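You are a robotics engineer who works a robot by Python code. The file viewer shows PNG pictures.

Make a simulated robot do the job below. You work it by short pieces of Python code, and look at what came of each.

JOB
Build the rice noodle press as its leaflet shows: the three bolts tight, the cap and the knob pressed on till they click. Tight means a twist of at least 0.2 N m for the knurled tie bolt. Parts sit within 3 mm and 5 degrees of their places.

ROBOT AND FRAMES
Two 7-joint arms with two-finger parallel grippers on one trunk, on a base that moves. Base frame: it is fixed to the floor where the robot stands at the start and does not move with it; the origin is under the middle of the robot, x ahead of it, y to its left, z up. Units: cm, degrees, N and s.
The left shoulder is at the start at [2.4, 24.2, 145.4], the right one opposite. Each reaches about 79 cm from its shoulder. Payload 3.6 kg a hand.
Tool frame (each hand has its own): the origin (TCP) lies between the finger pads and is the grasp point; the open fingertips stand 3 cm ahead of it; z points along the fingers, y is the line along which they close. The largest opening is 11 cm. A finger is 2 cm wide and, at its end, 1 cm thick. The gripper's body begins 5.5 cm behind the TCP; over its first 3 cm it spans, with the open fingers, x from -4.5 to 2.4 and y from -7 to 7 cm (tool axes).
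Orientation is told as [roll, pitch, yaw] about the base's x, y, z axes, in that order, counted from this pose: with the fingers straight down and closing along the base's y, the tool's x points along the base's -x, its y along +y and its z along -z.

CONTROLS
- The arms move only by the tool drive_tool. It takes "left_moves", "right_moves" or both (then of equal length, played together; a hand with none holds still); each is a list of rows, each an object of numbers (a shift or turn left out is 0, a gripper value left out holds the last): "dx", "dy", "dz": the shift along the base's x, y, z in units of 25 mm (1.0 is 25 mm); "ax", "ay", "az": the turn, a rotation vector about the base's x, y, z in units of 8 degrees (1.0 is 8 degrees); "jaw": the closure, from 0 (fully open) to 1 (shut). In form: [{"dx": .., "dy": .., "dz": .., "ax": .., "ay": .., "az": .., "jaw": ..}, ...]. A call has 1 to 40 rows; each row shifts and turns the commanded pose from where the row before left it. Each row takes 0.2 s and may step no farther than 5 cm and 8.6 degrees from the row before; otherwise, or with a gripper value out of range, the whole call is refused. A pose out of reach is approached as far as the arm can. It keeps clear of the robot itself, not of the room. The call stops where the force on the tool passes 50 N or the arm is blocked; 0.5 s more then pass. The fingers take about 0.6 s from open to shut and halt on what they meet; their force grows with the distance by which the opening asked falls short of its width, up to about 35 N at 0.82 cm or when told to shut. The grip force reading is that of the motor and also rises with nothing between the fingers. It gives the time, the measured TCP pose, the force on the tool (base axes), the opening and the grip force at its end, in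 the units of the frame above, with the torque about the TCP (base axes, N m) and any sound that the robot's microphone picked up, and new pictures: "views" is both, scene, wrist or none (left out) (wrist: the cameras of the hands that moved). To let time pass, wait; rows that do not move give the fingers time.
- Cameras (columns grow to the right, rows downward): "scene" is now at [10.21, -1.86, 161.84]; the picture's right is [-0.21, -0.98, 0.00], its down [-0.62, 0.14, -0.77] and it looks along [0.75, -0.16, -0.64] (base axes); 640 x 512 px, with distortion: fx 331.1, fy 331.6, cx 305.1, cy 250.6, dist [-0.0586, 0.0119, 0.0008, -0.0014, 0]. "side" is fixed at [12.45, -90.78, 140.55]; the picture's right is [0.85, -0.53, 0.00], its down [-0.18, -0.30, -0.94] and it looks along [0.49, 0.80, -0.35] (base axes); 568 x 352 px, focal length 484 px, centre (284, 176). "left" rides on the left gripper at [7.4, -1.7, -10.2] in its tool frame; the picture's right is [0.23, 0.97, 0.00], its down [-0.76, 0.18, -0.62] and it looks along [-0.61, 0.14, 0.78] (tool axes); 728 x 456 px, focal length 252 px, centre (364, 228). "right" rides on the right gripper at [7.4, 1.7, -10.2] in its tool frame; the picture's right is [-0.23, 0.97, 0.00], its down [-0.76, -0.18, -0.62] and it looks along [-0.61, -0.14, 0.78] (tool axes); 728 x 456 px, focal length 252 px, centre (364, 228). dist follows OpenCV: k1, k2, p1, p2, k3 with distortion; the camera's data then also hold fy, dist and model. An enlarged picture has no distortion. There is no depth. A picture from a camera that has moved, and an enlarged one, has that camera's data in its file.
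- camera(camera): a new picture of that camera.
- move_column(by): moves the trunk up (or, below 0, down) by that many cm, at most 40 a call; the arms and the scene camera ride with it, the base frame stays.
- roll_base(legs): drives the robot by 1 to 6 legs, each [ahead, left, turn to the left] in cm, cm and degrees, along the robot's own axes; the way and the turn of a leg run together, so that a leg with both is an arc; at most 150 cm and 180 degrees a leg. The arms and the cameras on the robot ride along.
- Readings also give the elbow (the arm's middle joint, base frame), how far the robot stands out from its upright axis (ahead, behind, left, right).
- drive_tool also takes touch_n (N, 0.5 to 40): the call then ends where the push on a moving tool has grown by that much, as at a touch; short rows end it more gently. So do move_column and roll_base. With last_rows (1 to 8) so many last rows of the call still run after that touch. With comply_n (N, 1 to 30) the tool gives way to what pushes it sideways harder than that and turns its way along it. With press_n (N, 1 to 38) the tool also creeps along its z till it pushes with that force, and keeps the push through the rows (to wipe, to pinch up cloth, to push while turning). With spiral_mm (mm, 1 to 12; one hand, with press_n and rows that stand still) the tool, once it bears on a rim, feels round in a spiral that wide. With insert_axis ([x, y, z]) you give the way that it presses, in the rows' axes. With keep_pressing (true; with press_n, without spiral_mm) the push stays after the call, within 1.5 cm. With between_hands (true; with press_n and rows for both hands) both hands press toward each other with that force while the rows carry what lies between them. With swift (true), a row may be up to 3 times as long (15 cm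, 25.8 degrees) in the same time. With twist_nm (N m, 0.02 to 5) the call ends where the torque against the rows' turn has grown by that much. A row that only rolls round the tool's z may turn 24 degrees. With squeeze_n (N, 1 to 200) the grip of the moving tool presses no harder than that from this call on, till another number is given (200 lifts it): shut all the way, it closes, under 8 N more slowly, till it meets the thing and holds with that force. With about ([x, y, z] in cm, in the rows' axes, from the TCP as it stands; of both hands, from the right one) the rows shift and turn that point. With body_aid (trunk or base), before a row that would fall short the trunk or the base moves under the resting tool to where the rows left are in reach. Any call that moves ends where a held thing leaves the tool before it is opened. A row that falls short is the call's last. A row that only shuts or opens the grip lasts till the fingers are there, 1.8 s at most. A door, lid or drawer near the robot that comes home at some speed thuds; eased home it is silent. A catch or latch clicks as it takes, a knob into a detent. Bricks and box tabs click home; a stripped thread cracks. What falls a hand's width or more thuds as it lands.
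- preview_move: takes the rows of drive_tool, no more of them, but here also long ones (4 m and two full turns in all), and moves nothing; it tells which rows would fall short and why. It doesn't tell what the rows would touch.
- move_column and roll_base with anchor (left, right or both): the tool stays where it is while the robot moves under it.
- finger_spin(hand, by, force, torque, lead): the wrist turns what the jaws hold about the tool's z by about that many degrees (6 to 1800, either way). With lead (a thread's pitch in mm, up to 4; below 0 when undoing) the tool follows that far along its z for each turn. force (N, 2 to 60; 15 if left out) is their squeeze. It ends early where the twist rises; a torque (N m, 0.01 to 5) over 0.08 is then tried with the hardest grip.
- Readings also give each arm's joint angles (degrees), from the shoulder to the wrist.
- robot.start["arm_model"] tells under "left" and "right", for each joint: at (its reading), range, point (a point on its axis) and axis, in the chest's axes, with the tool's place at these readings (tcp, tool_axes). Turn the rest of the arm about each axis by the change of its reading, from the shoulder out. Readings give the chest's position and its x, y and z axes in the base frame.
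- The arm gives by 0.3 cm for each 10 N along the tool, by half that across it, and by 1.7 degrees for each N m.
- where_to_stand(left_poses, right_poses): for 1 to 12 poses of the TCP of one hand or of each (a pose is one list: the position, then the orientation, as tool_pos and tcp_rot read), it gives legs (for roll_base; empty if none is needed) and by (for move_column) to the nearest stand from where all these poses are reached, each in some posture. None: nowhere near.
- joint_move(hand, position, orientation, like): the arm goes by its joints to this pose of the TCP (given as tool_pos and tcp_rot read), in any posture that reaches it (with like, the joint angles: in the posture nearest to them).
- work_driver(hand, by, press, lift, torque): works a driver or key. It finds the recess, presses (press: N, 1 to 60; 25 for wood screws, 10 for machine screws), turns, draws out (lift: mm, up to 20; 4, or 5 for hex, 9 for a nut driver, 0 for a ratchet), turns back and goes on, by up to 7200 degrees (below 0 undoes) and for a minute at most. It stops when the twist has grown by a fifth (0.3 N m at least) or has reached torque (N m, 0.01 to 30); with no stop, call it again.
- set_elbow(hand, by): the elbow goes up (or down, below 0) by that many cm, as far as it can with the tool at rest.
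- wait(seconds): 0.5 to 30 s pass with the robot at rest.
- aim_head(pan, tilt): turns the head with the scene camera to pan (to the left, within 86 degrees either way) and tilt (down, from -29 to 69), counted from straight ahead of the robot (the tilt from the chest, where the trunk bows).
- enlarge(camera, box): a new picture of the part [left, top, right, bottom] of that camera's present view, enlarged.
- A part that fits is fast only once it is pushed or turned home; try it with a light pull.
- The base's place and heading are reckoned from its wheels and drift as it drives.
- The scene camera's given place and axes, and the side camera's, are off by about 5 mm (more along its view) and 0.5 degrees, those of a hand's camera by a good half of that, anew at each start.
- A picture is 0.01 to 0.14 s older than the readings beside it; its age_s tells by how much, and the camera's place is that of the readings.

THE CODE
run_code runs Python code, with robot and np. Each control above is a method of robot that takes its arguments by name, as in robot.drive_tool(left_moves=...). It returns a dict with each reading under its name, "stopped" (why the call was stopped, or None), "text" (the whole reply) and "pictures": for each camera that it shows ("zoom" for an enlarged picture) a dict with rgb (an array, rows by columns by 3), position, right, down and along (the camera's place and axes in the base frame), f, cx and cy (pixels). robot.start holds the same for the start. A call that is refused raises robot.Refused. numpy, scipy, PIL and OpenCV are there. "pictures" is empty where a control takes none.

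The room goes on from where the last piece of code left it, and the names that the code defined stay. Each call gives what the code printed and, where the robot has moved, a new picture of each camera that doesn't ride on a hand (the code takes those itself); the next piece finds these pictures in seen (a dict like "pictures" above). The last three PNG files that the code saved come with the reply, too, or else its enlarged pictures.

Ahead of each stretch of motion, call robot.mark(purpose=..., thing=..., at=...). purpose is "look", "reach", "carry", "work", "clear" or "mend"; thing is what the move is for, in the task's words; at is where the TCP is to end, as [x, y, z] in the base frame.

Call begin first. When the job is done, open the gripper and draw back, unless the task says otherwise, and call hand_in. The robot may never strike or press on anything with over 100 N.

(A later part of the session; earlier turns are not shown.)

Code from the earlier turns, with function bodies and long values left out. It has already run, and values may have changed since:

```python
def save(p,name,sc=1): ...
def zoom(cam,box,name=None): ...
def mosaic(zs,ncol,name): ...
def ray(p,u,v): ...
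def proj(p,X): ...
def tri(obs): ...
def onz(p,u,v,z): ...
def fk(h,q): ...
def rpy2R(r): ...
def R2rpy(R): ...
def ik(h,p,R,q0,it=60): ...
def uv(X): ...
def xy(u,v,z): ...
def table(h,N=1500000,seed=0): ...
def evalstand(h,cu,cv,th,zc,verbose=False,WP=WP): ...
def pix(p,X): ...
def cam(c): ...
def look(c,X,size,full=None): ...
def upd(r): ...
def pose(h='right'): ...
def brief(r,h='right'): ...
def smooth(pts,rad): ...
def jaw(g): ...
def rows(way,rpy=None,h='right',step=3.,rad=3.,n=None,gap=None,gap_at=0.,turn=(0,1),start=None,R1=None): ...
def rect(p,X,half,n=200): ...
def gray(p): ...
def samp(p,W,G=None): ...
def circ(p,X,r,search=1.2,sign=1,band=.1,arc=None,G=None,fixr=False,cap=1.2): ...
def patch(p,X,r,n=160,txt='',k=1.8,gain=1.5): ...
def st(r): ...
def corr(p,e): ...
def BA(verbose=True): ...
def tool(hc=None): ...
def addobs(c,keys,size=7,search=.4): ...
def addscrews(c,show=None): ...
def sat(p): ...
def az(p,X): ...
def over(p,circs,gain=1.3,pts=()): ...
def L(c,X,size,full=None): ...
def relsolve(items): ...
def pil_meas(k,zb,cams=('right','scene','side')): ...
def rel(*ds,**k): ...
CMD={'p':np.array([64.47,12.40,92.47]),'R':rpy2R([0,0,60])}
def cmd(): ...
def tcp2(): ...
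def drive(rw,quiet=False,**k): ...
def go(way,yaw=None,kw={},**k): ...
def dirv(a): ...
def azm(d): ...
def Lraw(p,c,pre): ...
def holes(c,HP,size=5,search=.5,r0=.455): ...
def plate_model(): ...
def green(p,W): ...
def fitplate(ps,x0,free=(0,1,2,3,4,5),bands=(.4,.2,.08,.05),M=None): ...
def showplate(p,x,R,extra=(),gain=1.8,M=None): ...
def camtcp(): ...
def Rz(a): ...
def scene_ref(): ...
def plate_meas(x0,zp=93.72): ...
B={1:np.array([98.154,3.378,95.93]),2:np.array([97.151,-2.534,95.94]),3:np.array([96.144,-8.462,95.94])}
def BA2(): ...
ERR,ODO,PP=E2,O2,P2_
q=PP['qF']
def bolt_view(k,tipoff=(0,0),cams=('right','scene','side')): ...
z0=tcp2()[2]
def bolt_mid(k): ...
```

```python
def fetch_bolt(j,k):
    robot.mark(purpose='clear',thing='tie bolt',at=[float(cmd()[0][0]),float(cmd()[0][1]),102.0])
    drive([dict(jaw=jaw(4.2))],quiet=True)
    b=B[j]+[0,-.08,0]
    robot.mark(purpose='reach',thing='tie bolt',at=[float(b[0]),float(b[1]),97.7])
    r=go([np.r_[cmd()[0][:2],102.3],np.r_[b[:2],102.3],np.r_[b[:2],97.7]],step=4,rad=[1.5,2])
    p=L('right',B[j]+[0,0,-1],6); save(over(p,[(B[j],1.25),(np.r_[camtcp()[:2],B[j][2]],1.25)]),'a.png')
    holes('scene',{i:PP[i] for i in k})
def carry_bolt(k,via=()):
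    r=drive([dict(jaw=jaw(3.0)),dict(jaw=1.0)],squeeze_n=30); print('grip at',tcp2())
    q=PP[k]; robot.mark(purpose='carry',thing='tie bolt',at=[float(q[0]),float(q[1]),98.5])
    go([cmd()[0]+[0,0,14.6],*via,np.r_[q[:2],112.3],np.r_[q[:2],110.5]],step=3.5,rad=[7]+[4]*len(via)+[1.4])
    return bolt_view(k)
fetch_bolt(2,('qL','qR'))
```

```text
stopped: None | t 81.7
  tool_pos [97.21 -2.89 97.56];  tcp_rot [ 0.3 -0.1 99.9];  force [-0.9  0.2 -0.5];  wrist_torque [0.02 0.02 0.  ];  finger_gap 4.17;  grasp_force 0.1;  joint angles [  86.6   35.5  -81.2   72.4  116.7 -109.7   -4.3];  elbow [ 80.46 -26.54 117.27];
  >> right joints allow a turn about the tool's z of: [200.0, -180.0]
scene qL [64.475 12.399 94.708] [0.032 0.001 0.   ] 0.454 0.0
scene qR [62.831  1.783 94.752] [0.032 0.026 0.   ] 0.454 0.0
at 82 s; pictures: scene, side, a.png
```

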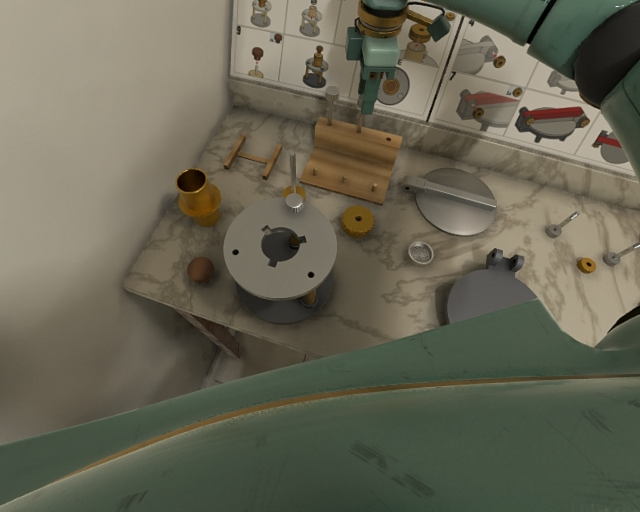

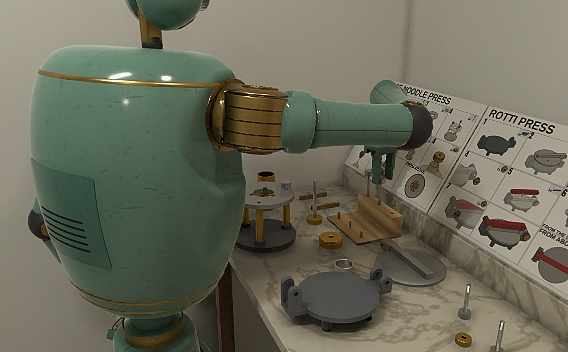

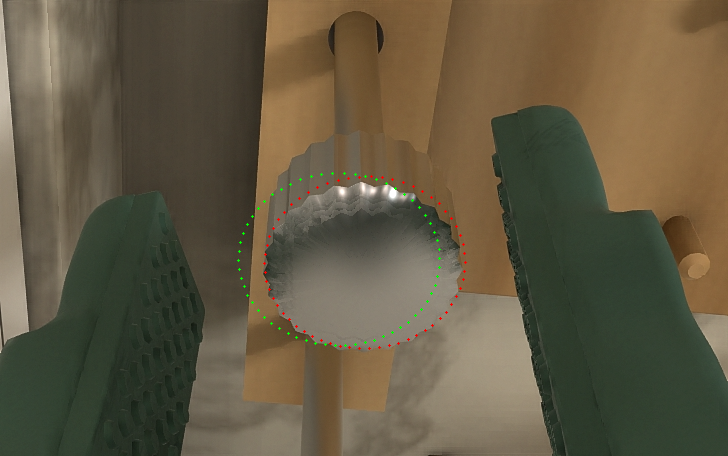

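```python
def carry_bolt(k,fix=(0,0,0),via=()):
    r=drive(rel(fix,jaw=jaw(3.2))+[dict(),dict(jaw=1.0)],squeeze_n=30); print('grip at',tcp2())
    q=PP[k]; robot.mark(purpose='carry',thing='tie bolt',at=[float(q[0]),float(q[1]),98.5])
    go([cmd()[0]+[0,0,14.6],*via,np.r_[q[:2],112.3],np.r_[q[:2],110.5]],step=3.5,rad=[7]+[4]*len(via)+[1.4])
    return bolt_view(k)
bv,zt=carry_bolt('qR',(-.26,.03,.08))
```

```text
stopped: None | t 82.7
  tool_pos [96.9  -2.81 97.68];  tcp_rot [ 0.4 -0.1 99.9];  force [-0.5 -0.3  2.1];  wrist_torque [-0.05  0.09 -0.02];  finger_gap 2.39;  grasp_force 21.5;  joint angles [  86.7   35.8  -81.3   73.4  117.  -109.9   -3.6];  elbow [ 80.28 -26.57 117.14];
  >> right joints allow a turn about the tool's z of: [200.0, -180.0]
grip at [96.915 -2.796 97.806]
stopped: None | t 86.4
  tool_pos [ 62.9    1.77 110.49];  tcp_rot [ 0.4 -0.1 99.9];  force [ 0.1  0.2 -0.9];  wrist_torque [0.   0.01 0.  ];  finger_gap 2.37;  grasp_force 28.0;  joint angles [ 115.    26.3  -88.3  133.7  141.  -103.5   63.4];  elbow [ 79.82 -21.92 130.78];
  >> right joints allow a turn about the tool's z of: [170.0, -270.0]
right hole [62.705  1.916 94.752] [-0.094  0.159  0.   ] 0.0
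scene hole [62.817  1.766 94.752] [0.018 0.009 0.   ] 0.0
side hole [62.841  1.776 94.752] [0.042 0.019 0.   ] 0.005
zt 95.66565570369409
at 86 s; pictures: scene, side, a.png
```

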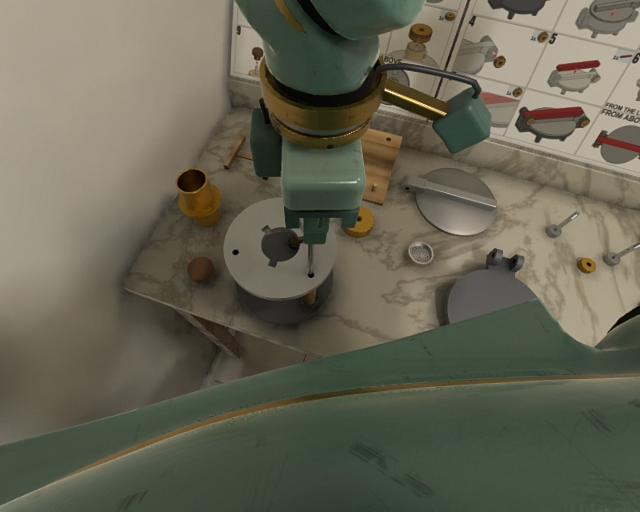

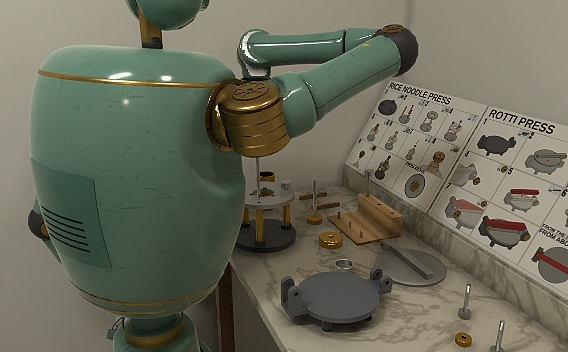

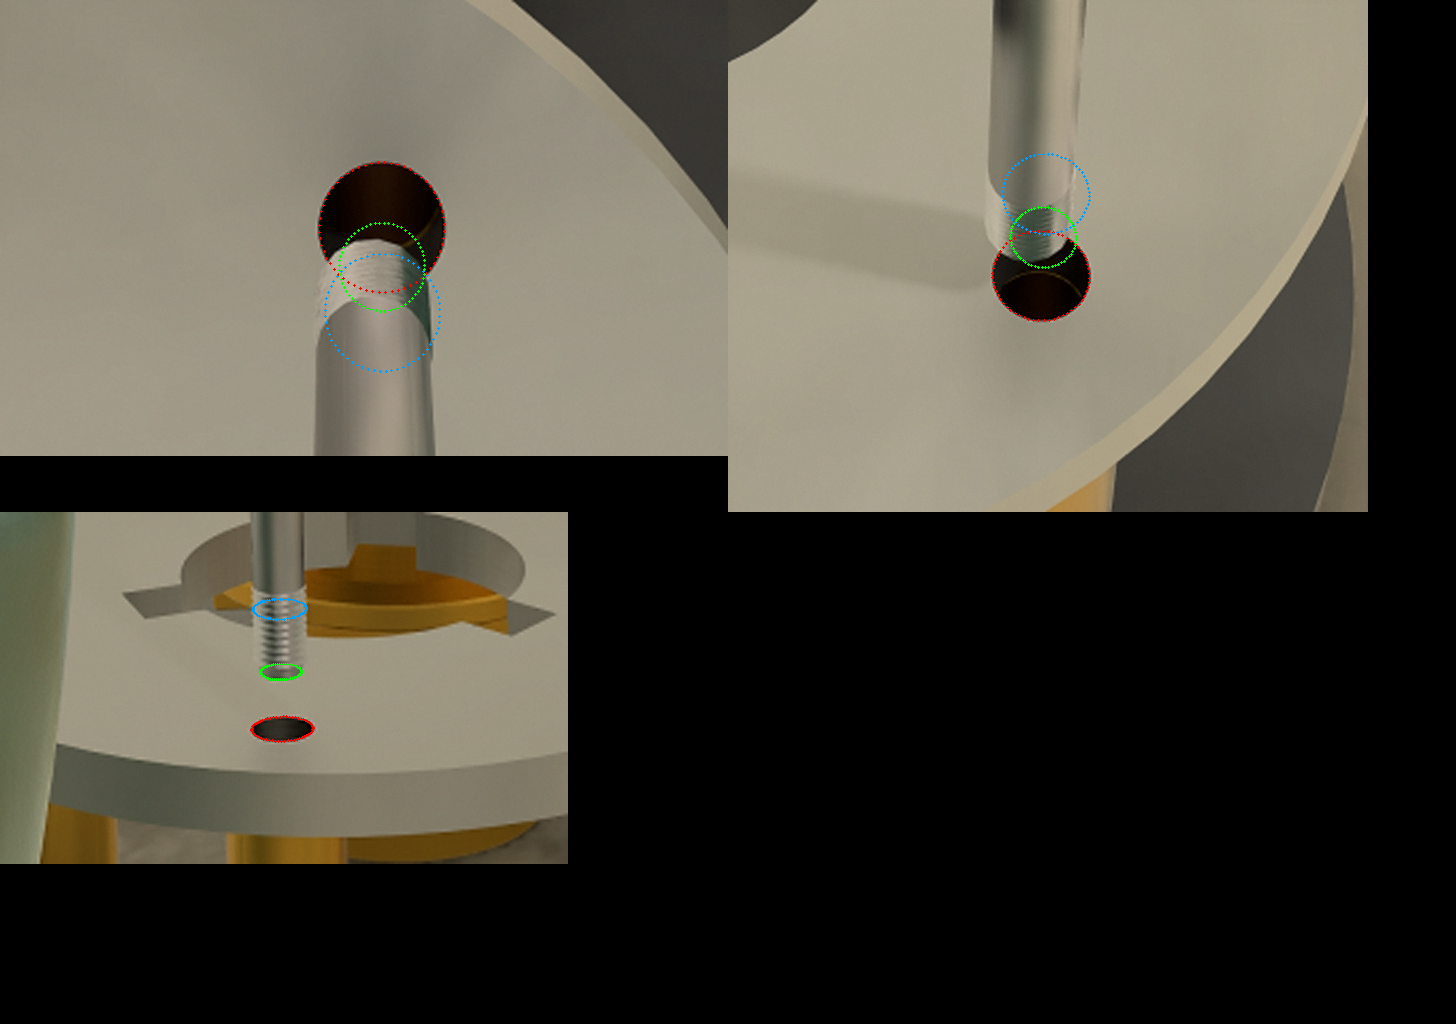

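```python
z0=tcp2()[2]
rw=rel([-.06,-.08,-.3],[0,0,-.3]); rw[0]['ax']=-.28/8
r=drive(rw); CMD['R']=rpy2R([0,0,100])
bv,zt=bolt_view('qR')
```

```text
stopped: None | t 87.2
  tool_pos [ 62.86   1.69 109.82];  tcp_rot [  0.4  -0.1 100. ];  force [ 1.2 -0.5 -1.4];  wrist_torque [-0.01  0.01  0.01];  finger_gap 2.37;  grasp_force 27.4;  joint angles [ 114.3   26.4  -88.8  134.3  139.7 -103.1   63.6];  elbow [ 79.7  -21.91 130.17];
  >> right joints allow a turn about the tool's z of: [170.0, -270.0]
right hole [62.812  1.858 94.752] [0.013 0.101 0.   ] 0.0
scene hole [62.824  1.765 94.752] [0.025 0.008 0.   ] 0.0
side hole [62.844  1.777 94.752] [0.045 0.02  0.   ] 0.005
zt 95.02565570369408
at 87 s; pictures: scene, side, a.png
```

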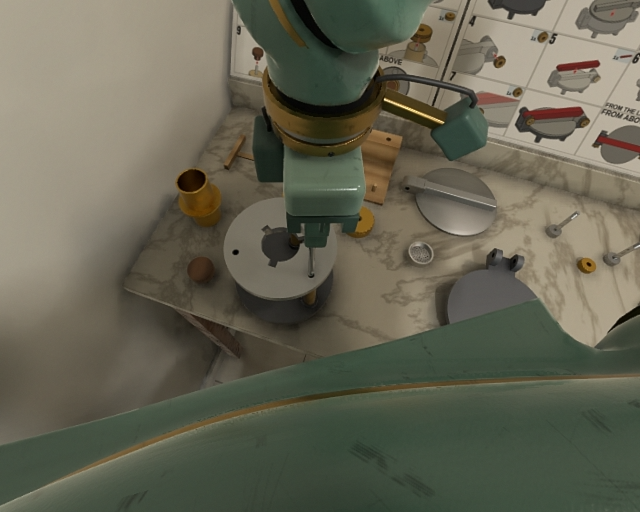

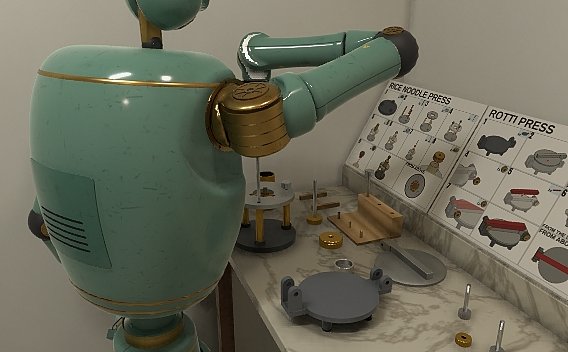

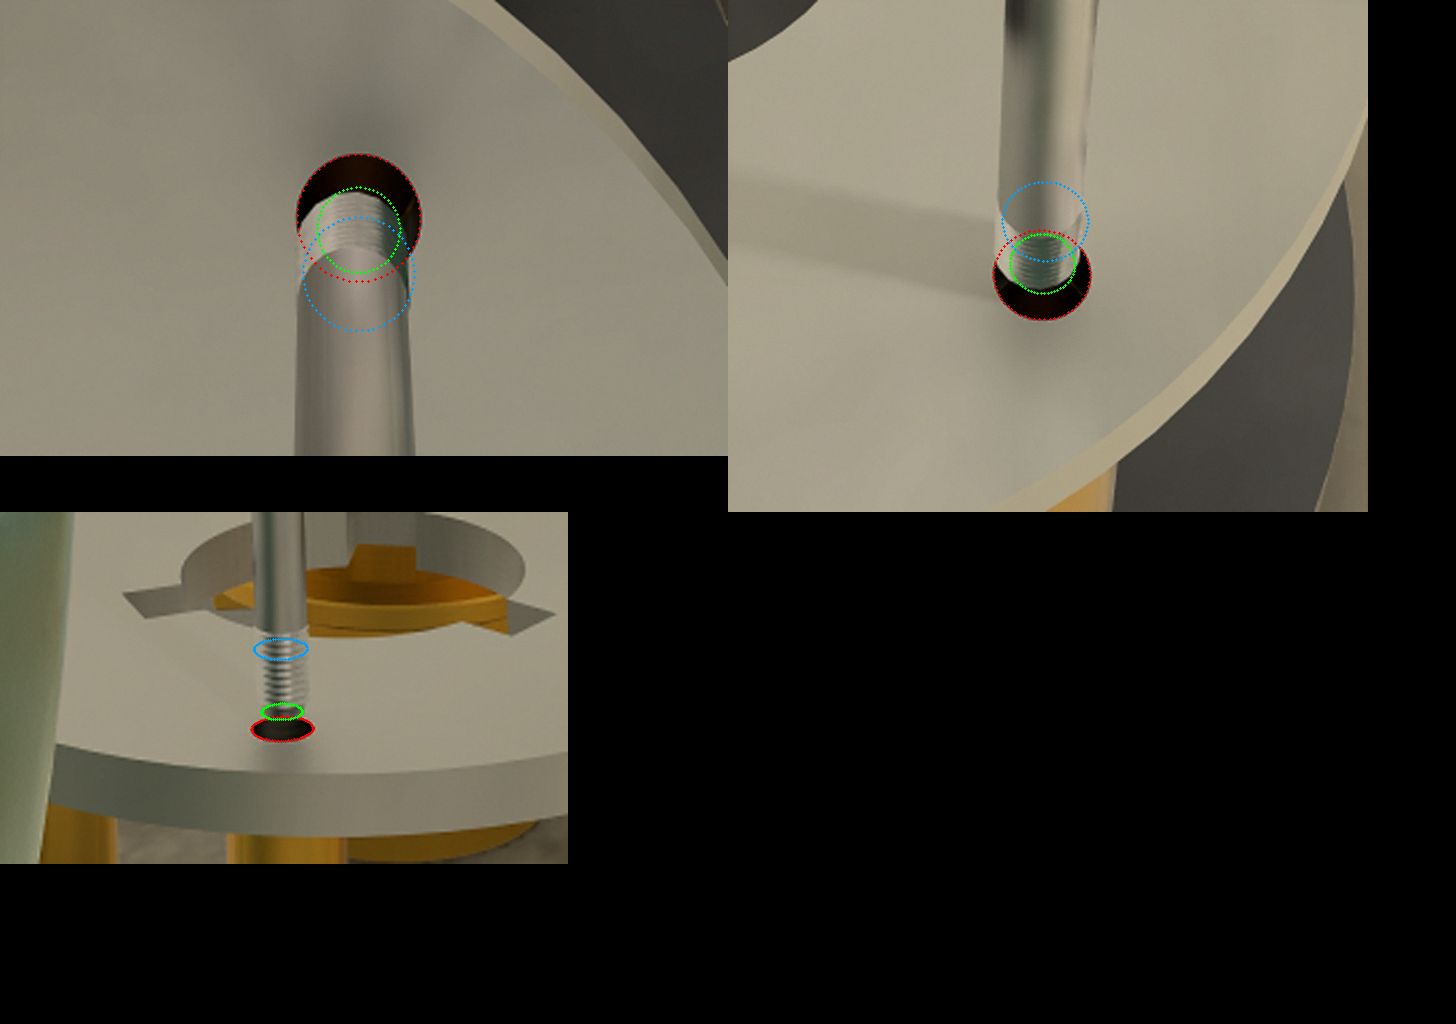

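```python
r=drive(rel([-.03,-.04,-.2],[0,0,-.3],[0,0,-.35],[0,0,-.35],[0,0,-.4],[0,0,-.4],*[[0.002,.004,-.5]]*17,[0,0,-.4],[0,0,-.3],[0,0,-.2],[0,0,-.15],[0,0,-.1]),touch_n=3.5); print(z0-tcp2()[2])
bolt_mid('qR')
```

```text
stopped: stopped in row 27 (right hand): the force on the tool changed by as much as was asked; the commanded pose now lies on the row's line, as far along as the tool got | t 93.2
  tool_pos [62.93  1.48 98.39];  tcp_rot [ 0.3 -0.1 99.9];  force [ 1.9  0.3 -1.9];  wrist_torque [ 0.   -0.06 -0.01];  finger_gap 2.37;  grasp_force 27.7;  joint angles [  97.4   25.2  -99.5  135.8  114.6 -100.1   65.8];  elbow [ 81.02 -20.79 121.35];
  >> right joints allow a turn about the tool's z of: [50.0, -250.0]
  >> stopped in row 27 (right hand): the force on the tool changed by as much as was asked; the commanded pose now lies on the row's line, as far along as the tool got
  cmd [62.775  1.723 98.246] -> meas [62.898  1.55  98.467]
12.048570874044486
scene qF [73.242  6.037 94.748] [0.433 0.361 0.   ] 0.468 0.03
scene qL [64.464 12.396 94.708] [ 0.021 -0.002  0.   ] 0.453 0.0
at 93 s; pictures: scene, side, a.png
```

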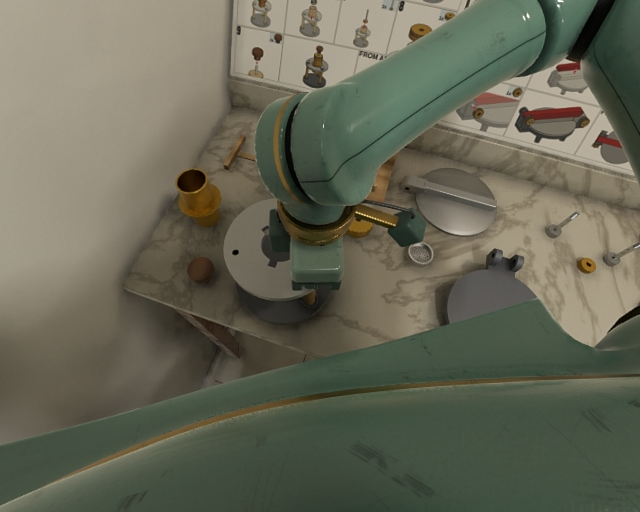

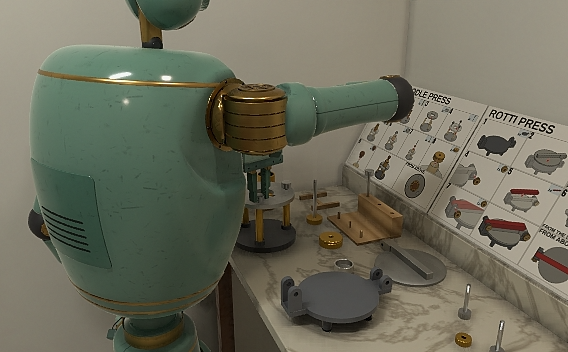

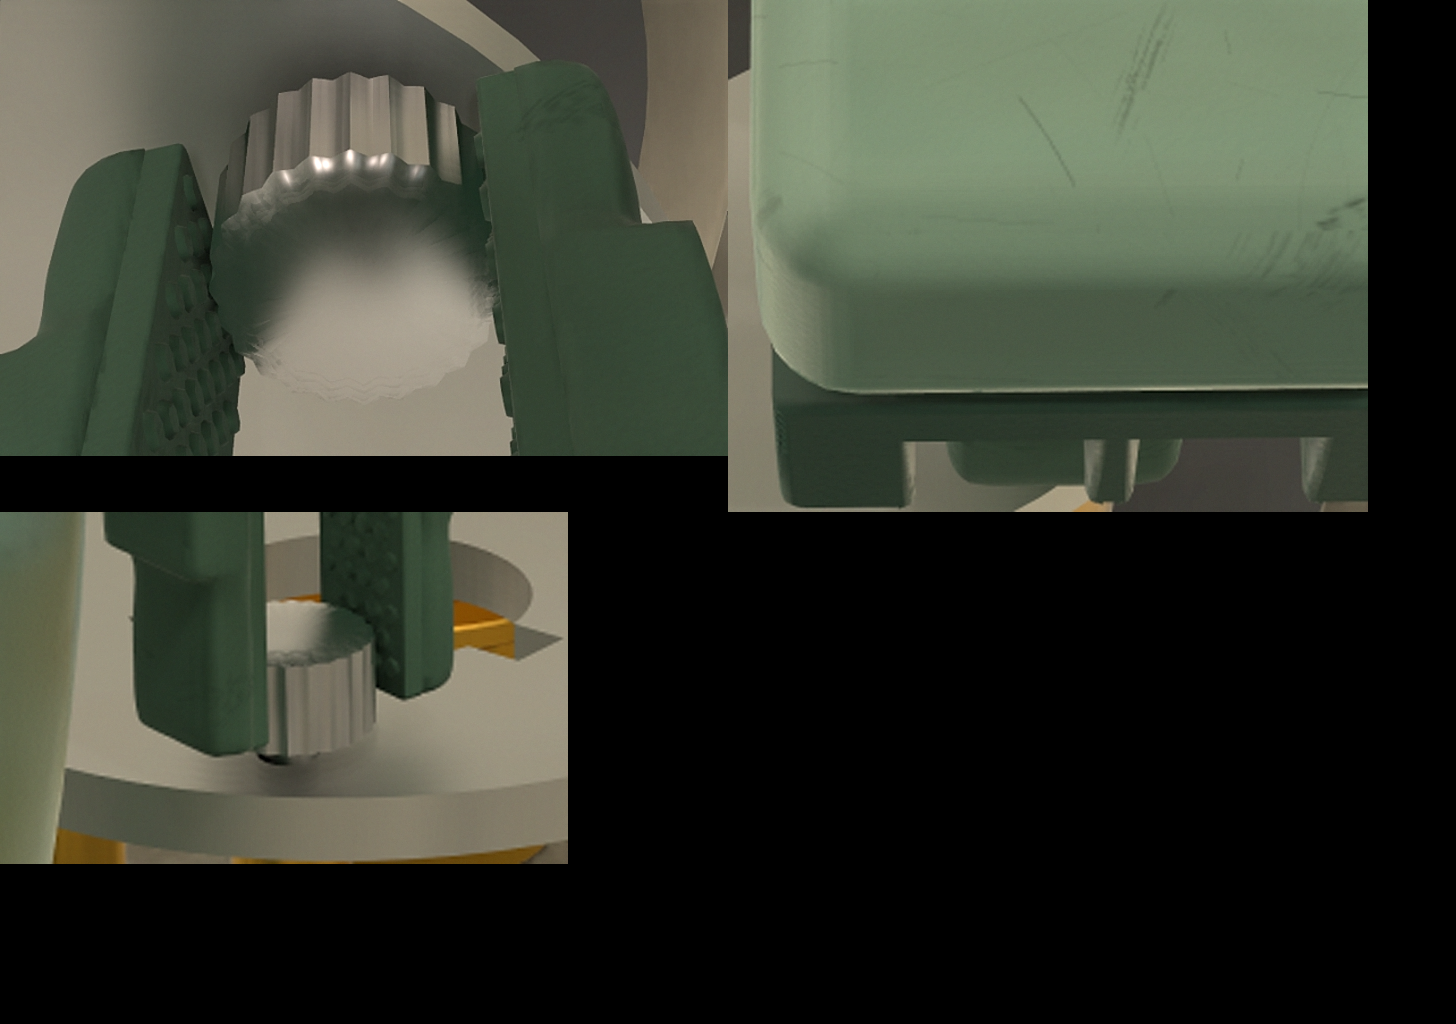

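```python
CMD['p']=np.array([62.81,1.65,98.46])
fetch_bolt(1,('qL',)); print(camtcp()-B[1],tcp2()-B[1])
```

```text
stopped: None | t 96.7
  tool_pos [97.97  3.14 97.73];  tcp_rot [ 0.4  0.  99.9];  force [ 0.6 -0.6  1. ];  wrist_torque [ 0.02 -0.02  0.04];  finger_gap 4.19;  grasp_force 0.1;  joint angles [  89.7   23.9  -84.9   59.2  117.8 -107.5   -6.6];  elbow [ 80.73 -19.88 118.05];
  >> right joints allow a turn about the tool's z of: [200.0, -170.0]
scene qL [64.467 12.399 94.708] [0.024 0.001 0.   ] 0.454 0.0
[-0.152 -0.128  1.868] [-0.108 -0.108  1.859]
at 97 s; pictures: scene, side, a.png
```

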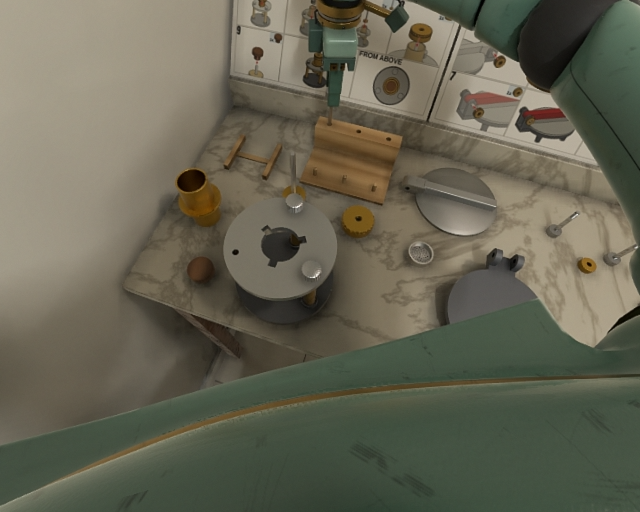

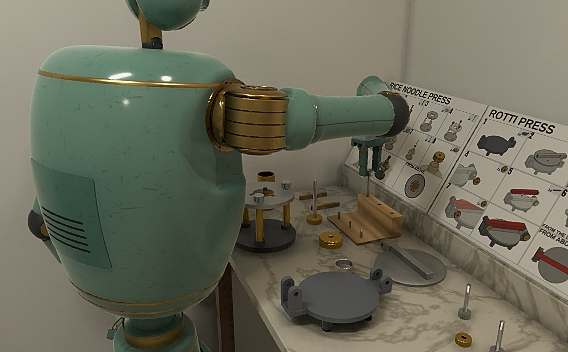

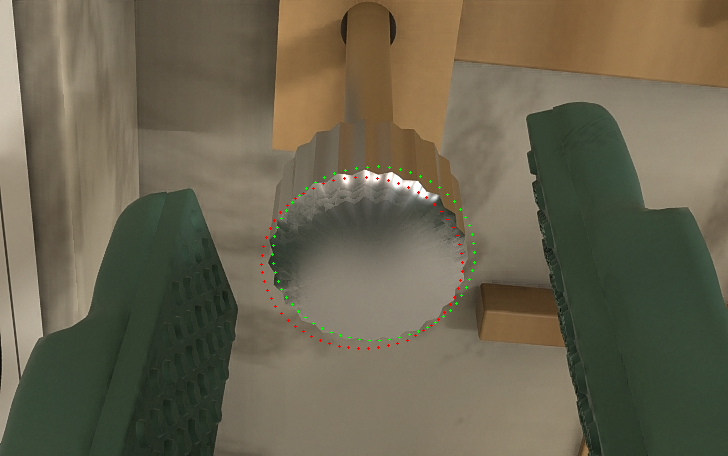

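```python
bv,zt=carry_bolt('qL',(.06,0,0))
```

```text
stopped: None | t 98.3
  tool_pos [97.92  3.19 97.73];  tcp_rot [  0.1   0.  100. ];  force [0.  0.4 1.2];  wrist_torque [-0.04 -0.06  0.01];  finger_gap 2.42;  grasp_force 27.6;  joint angles [  89.8   23.9  -84.9   59.1  117.6 -107.5   -6.7];  elbow [ 80.73 -19.88 118.05];
  >> right joints allow a turn about the tool's z of: [200.0, -170.0]
grip at [98.016  3.16  97.749]
stopped: None | t 101.9
  tool_pos [ 64.31  12.58 110.54];  tcp_rot [  0.2   0.  100. ];  force [-0.5 -1.1 -0.1];  wrist_torque [-0.02  0.   -0.01];  finger_gap 2.42;  grasp_force 27.5;  joint angles [ 115.5    9.9  -91.9  110.1  139.8 -102.6   55.2];  elbow [ 77.84 -13.11 131.24];
  >> right joints allow a turn about the tool's z of: [160.0, -270.0]
right hole [64.312 12.312 94.708] [-0.131 -0.085  0.   ] 0.0
scene hole [64.466 12.399 94.708] [0.023 0.002 0.   ] 0.0
side hole [64.533 12.472 94.708] [0.091 0.075 0.   ] 0.023
zt 95.73706401724233
at 102 s; pictures: scene, side, a.png
```

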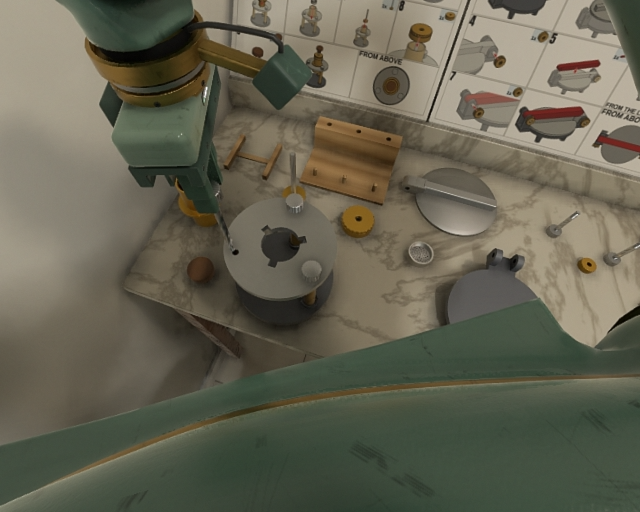

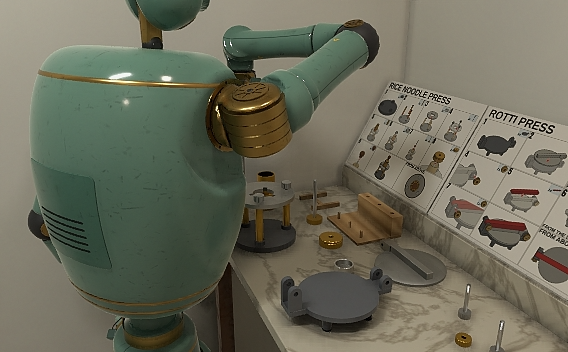

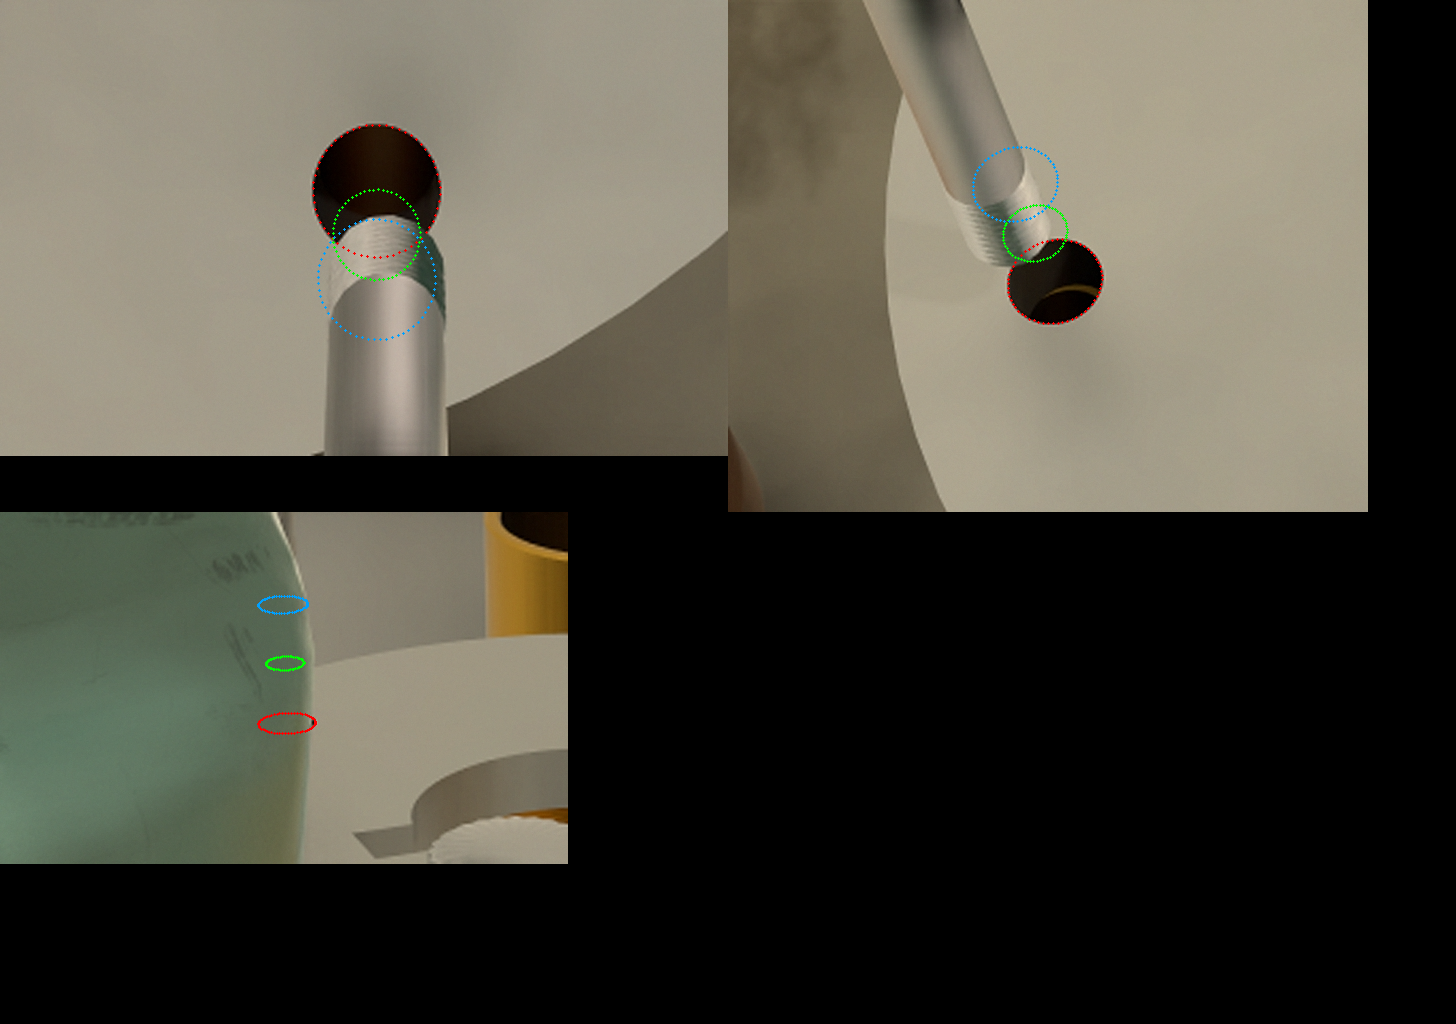

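```python
z0=tcp2()[2]
r=drive(rel([.06,-.24,-.3],[0,0,-.35]))
bv,zt=bolt_view('qL',cams=('right','scene'))
```

```text
stopped: None | t 102.7
  tool_pos [ 64.5   12.31 110.03];  tcp_rot [  0.2   0.  100. ];  force [-0.3 -0.2 -0.6];  wrist_torque [ 0.01 -0.01  0.01];  finger_gap 2.42;  grasp_force 27.6;  joint angles [ 114.7   10.4  -92.3  111.   138.6 -102.1   55.2];  elbow [ 78.06 -13.26 130.77];
  >> right joints allow a turn about the tool's z of: [160.0, -270.0]
right hole [64.476 12.406 94.708] [0.033 0.009 0.   ] 0.0
scene hole [64.471 12.407 94.708] [0.028 0.01  0.   ] 0.0
zt 95.08706401724233
at 103 s; pictures: scene, side, a.png
```

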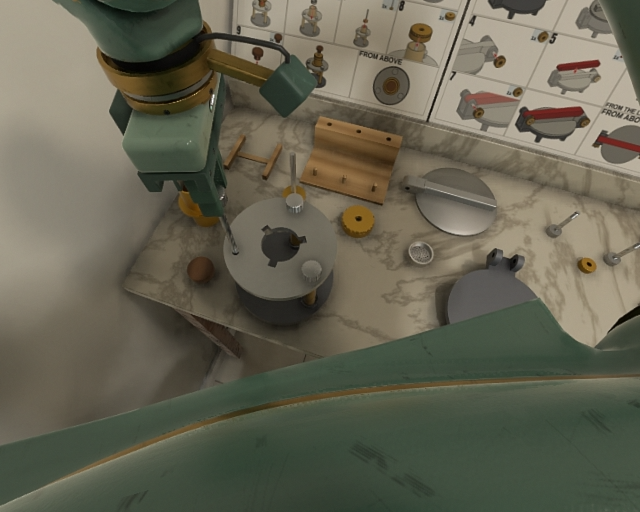

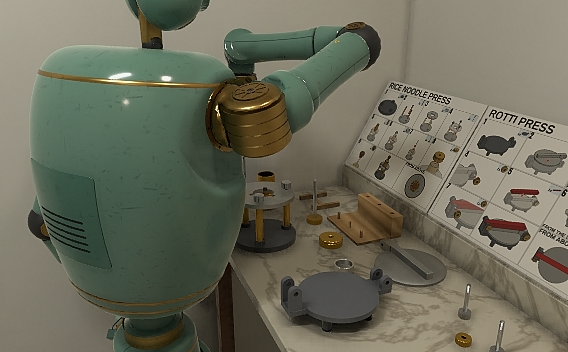

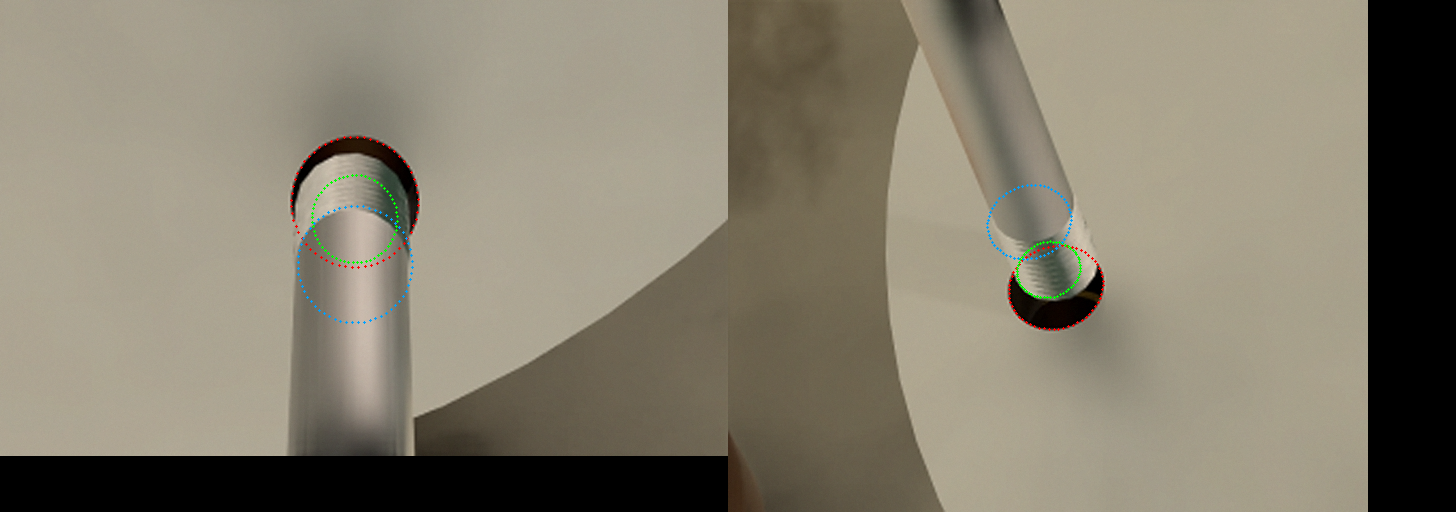

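```python
r=drive(rel([-.02,.07,-.2],[0,0,-.3],[0,0,-.35],[0,0,-.35],[0,0,-.4],[0,0,-.4],*[[0,.002,-.5]]*17,[0,0,-.4],[0,0,-.3],[0,0,-.25],[0,0,-.15],[0,0,-.15]),touch_n=3.5); print(z0-tcp2()[2])
def head_view(k,ztop):
    ims=[]; X=np.r_[PP[k][:2],ztop]
    for c in ('right','scene','side'):
        p=L(c,X-[0,0,.6],5); ims.append(over(p,[(X,1.25),(X-[0,0,1.45],1.25)]+([(np.r_[camtcp()[:2],ztop],1.25)] if c=='right' else []),1.5))
    mosaic(ims,2,'a.png')
head_view('sL',96.7)
```

```text
stopped: stopped in row 28 (right hand): the force on the tool changed by as much as was asked; the commanded pose now lies on the row's line, as far along as the tool got | t 108.7
  tool_pos [64.44 12.2  98.65];  tcp_rot [  0.   -0.1 100. ];  force [-1.8  2.5 -2. ];  wrist_torque [ 0.11 -0.11 -0.04];  finger_gap 2.42;  grasp_force 27.7;  joint angles [ 99.1   9.5 -99.3 112.5 118.1 -96.9  56.4];  elbow [ 79.29 -12.01 122.13];
  >> right joints allow a turn about the tool's z of: [170.0, -260.0]
  >> stopped in row 28 (right hand): the force on the tool changed by as much as was asked; the commanded pose now lies on the row's line, as far along as the tool got
  cmd [64.459 12.335 98.144] -> meas [64.438 12.27  98.661]
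11.925598534546268
at 109 s; pictures: scene, side, a.png
```

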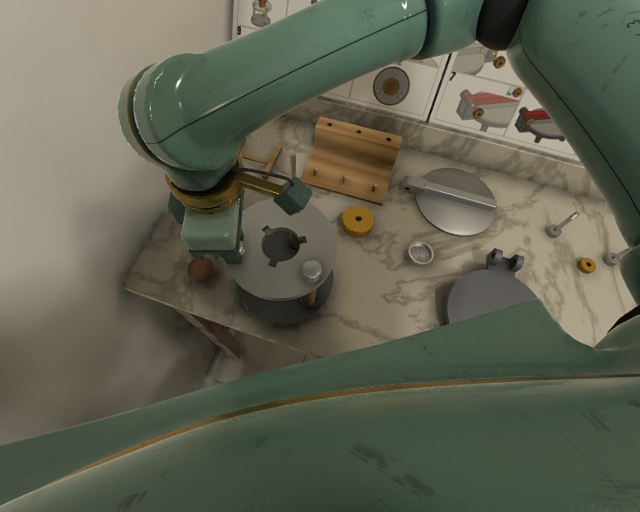

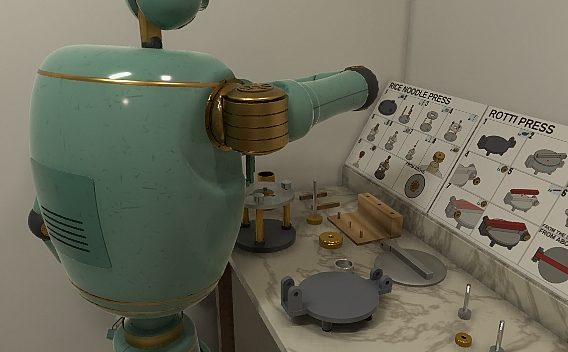

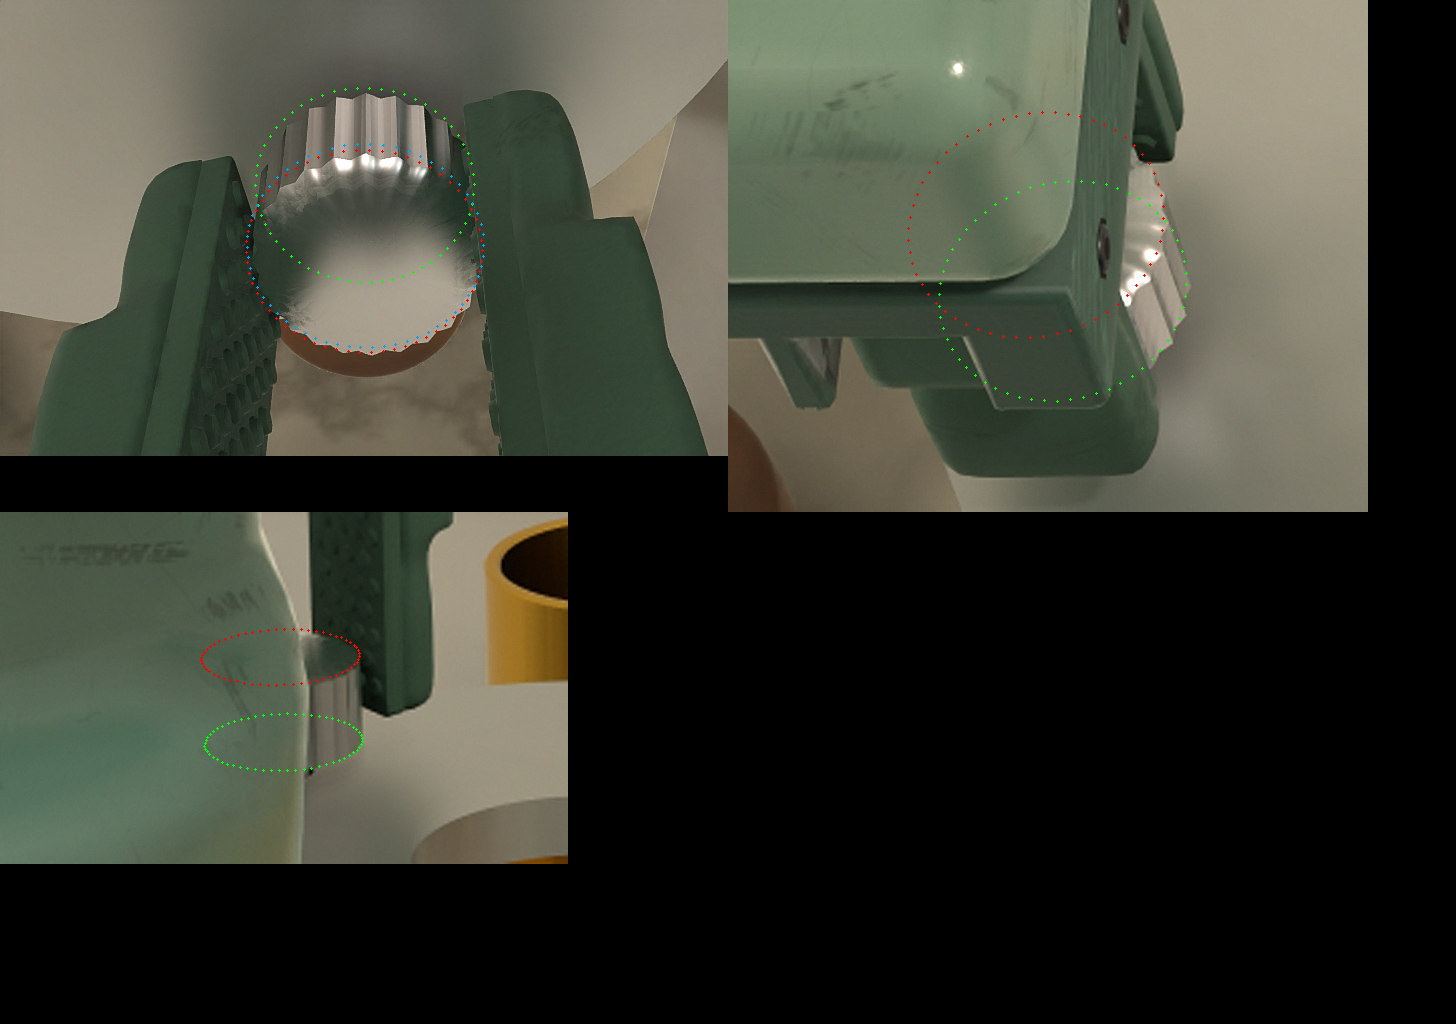

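```python
robot.mark(purpose='work',thing='tie bolt',at=[64.45,12.4,98.1])
r=upd(robot.finger_spin(hand='right',by=720,force=15,torque=0.3,lead=1.25)); brief(r); print(tcp2())
head_view('sL',96.45); scene_ref()
```

```text
stopped: None | t 138.8
  tool_pos [64.36 12.43 98.15];  tcp_rot [-0.1  0.7 99.4];  force [-0.7 -0.7  0.7];  wrist_torque [ 0.01 -0.01  0.01];  finger_gap 3.82;  grasp_force 0.0;  joint angles [ 110.5    5.5 -110.2  111.6  119.8  -81.1   49.9];  elbow [ 77.88 -10.6  127.77];
  >> fingers rolled: 720.0
  >> strokes: 6
[64.408 12.484 98.257]
 ref bar [-0.2   -0.162  0.   ] 2.205 0.03
 ref sR [-0.027 -0.03   0.1  ] 0.0
at 139 s; pictures: scene, side, a.png
```

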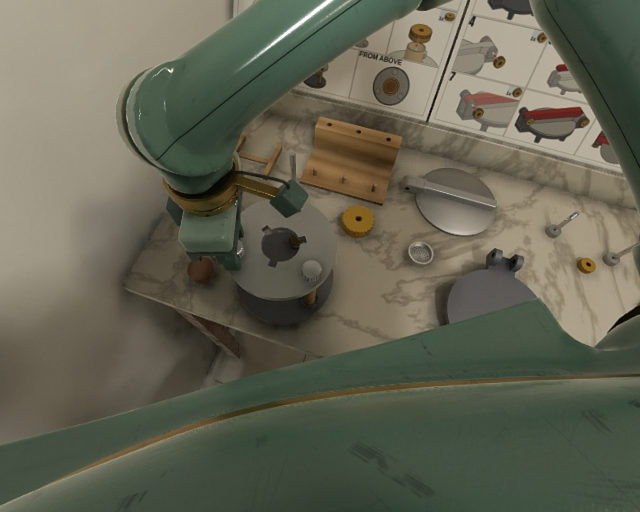

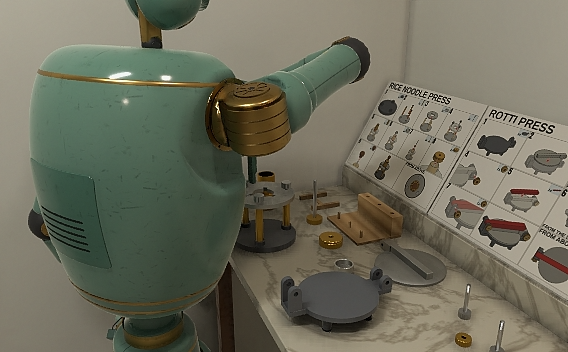

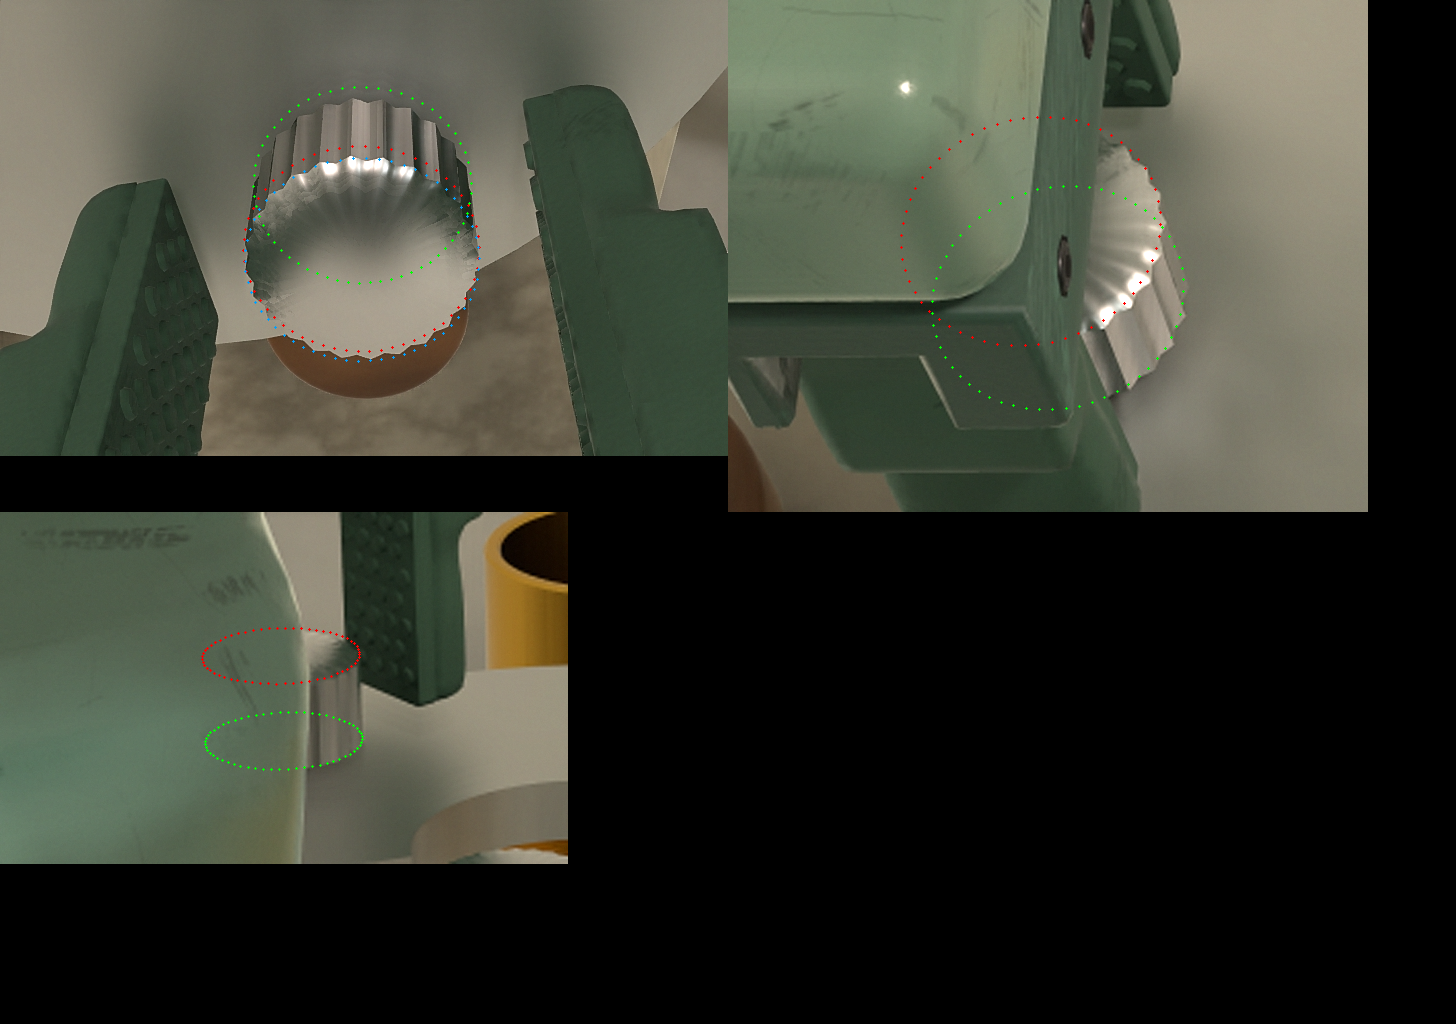

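```python
CMD['p']=tcp2()
drive([dict(dz=.15/2.5,ay=-.5/8,jaw=jaw(3.0))])
r=upd(robot.finger_spin(hand='right',by=1200,force=15,torque=0.3,lead=1.25)); brief(r); print(tcp2()); print({k:v for k,v in r.items() if not k.startswith(('left','right')) and k not in('text','pictures')})
head_view('sL',96.18); scene_ref()
```

```text
stopped: None | t 139.4
  tool_pos [64.38 12.33 98.39];  tcp_rot [-0.4  0.9 99.4];  force [-0.3  0.3 -1. ];  wrist_torque [ 0.02 -0.01  0.01];  finger_gap 3.03;  grasp_force 0.1;  joint angles [ 110.9    5.4 -110.3  112.   119.6  -81.1   50.5];  elbow [ 78.01 -10.57 128.26];
  >> right joints allow a turn about the tool's z of: [170.0, -260.0]
stopped: the twist at the wrist rose to the torque asked for | t 204.2
  tool_pos [64.32 12.43 97.81];  tcp_rot [   0.5   -0.6 -114. ];  force [-0.1  0.   0.4];  wrist_torque [ 0.    0.   -0.01];  finger_gap 3.87;  grasp_force 0.0;  joint angles [  92.7    9.1  -94.9  111.2  117.8 -105.5  -86.3];  elbow [ 79.03 -11.84 119.16];
  >> fingers rolled: 931.0
  >> strokes: 13
  >> stopped: the twist at the wrist rose to the torque asked for
[64.383 12.389 97.842]
{'stopped': 'the twist at the wrist rose to the torque asked for', 'time_s': 204.2, 'trunk travel left (down, up)': [-33.1, 43.2], 'robot x, y, heading': [34.31, -3.5, 23.9], 'stands out': [43.9, 32.8, 37.5, 32.1], 'chest position': [37.97, -1.5, 121.72], 'chest axes': [[0.9072, 0.4027, -0.1214], [-0.4057, 0.914, -0.0001], [0.111, 0.0493, 0.9926]], 'head pan, tilt': [-14.9, 63.9], 'fingers rolled': 931.0, 'strokes': 13}
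 ref bar [-0.031  0.17   0.   ] 2.257 0.035
 ref sR [-0.043 -0.019  0.1  ] 0.0
at 204 s; pictures: scene, side, a.png
```

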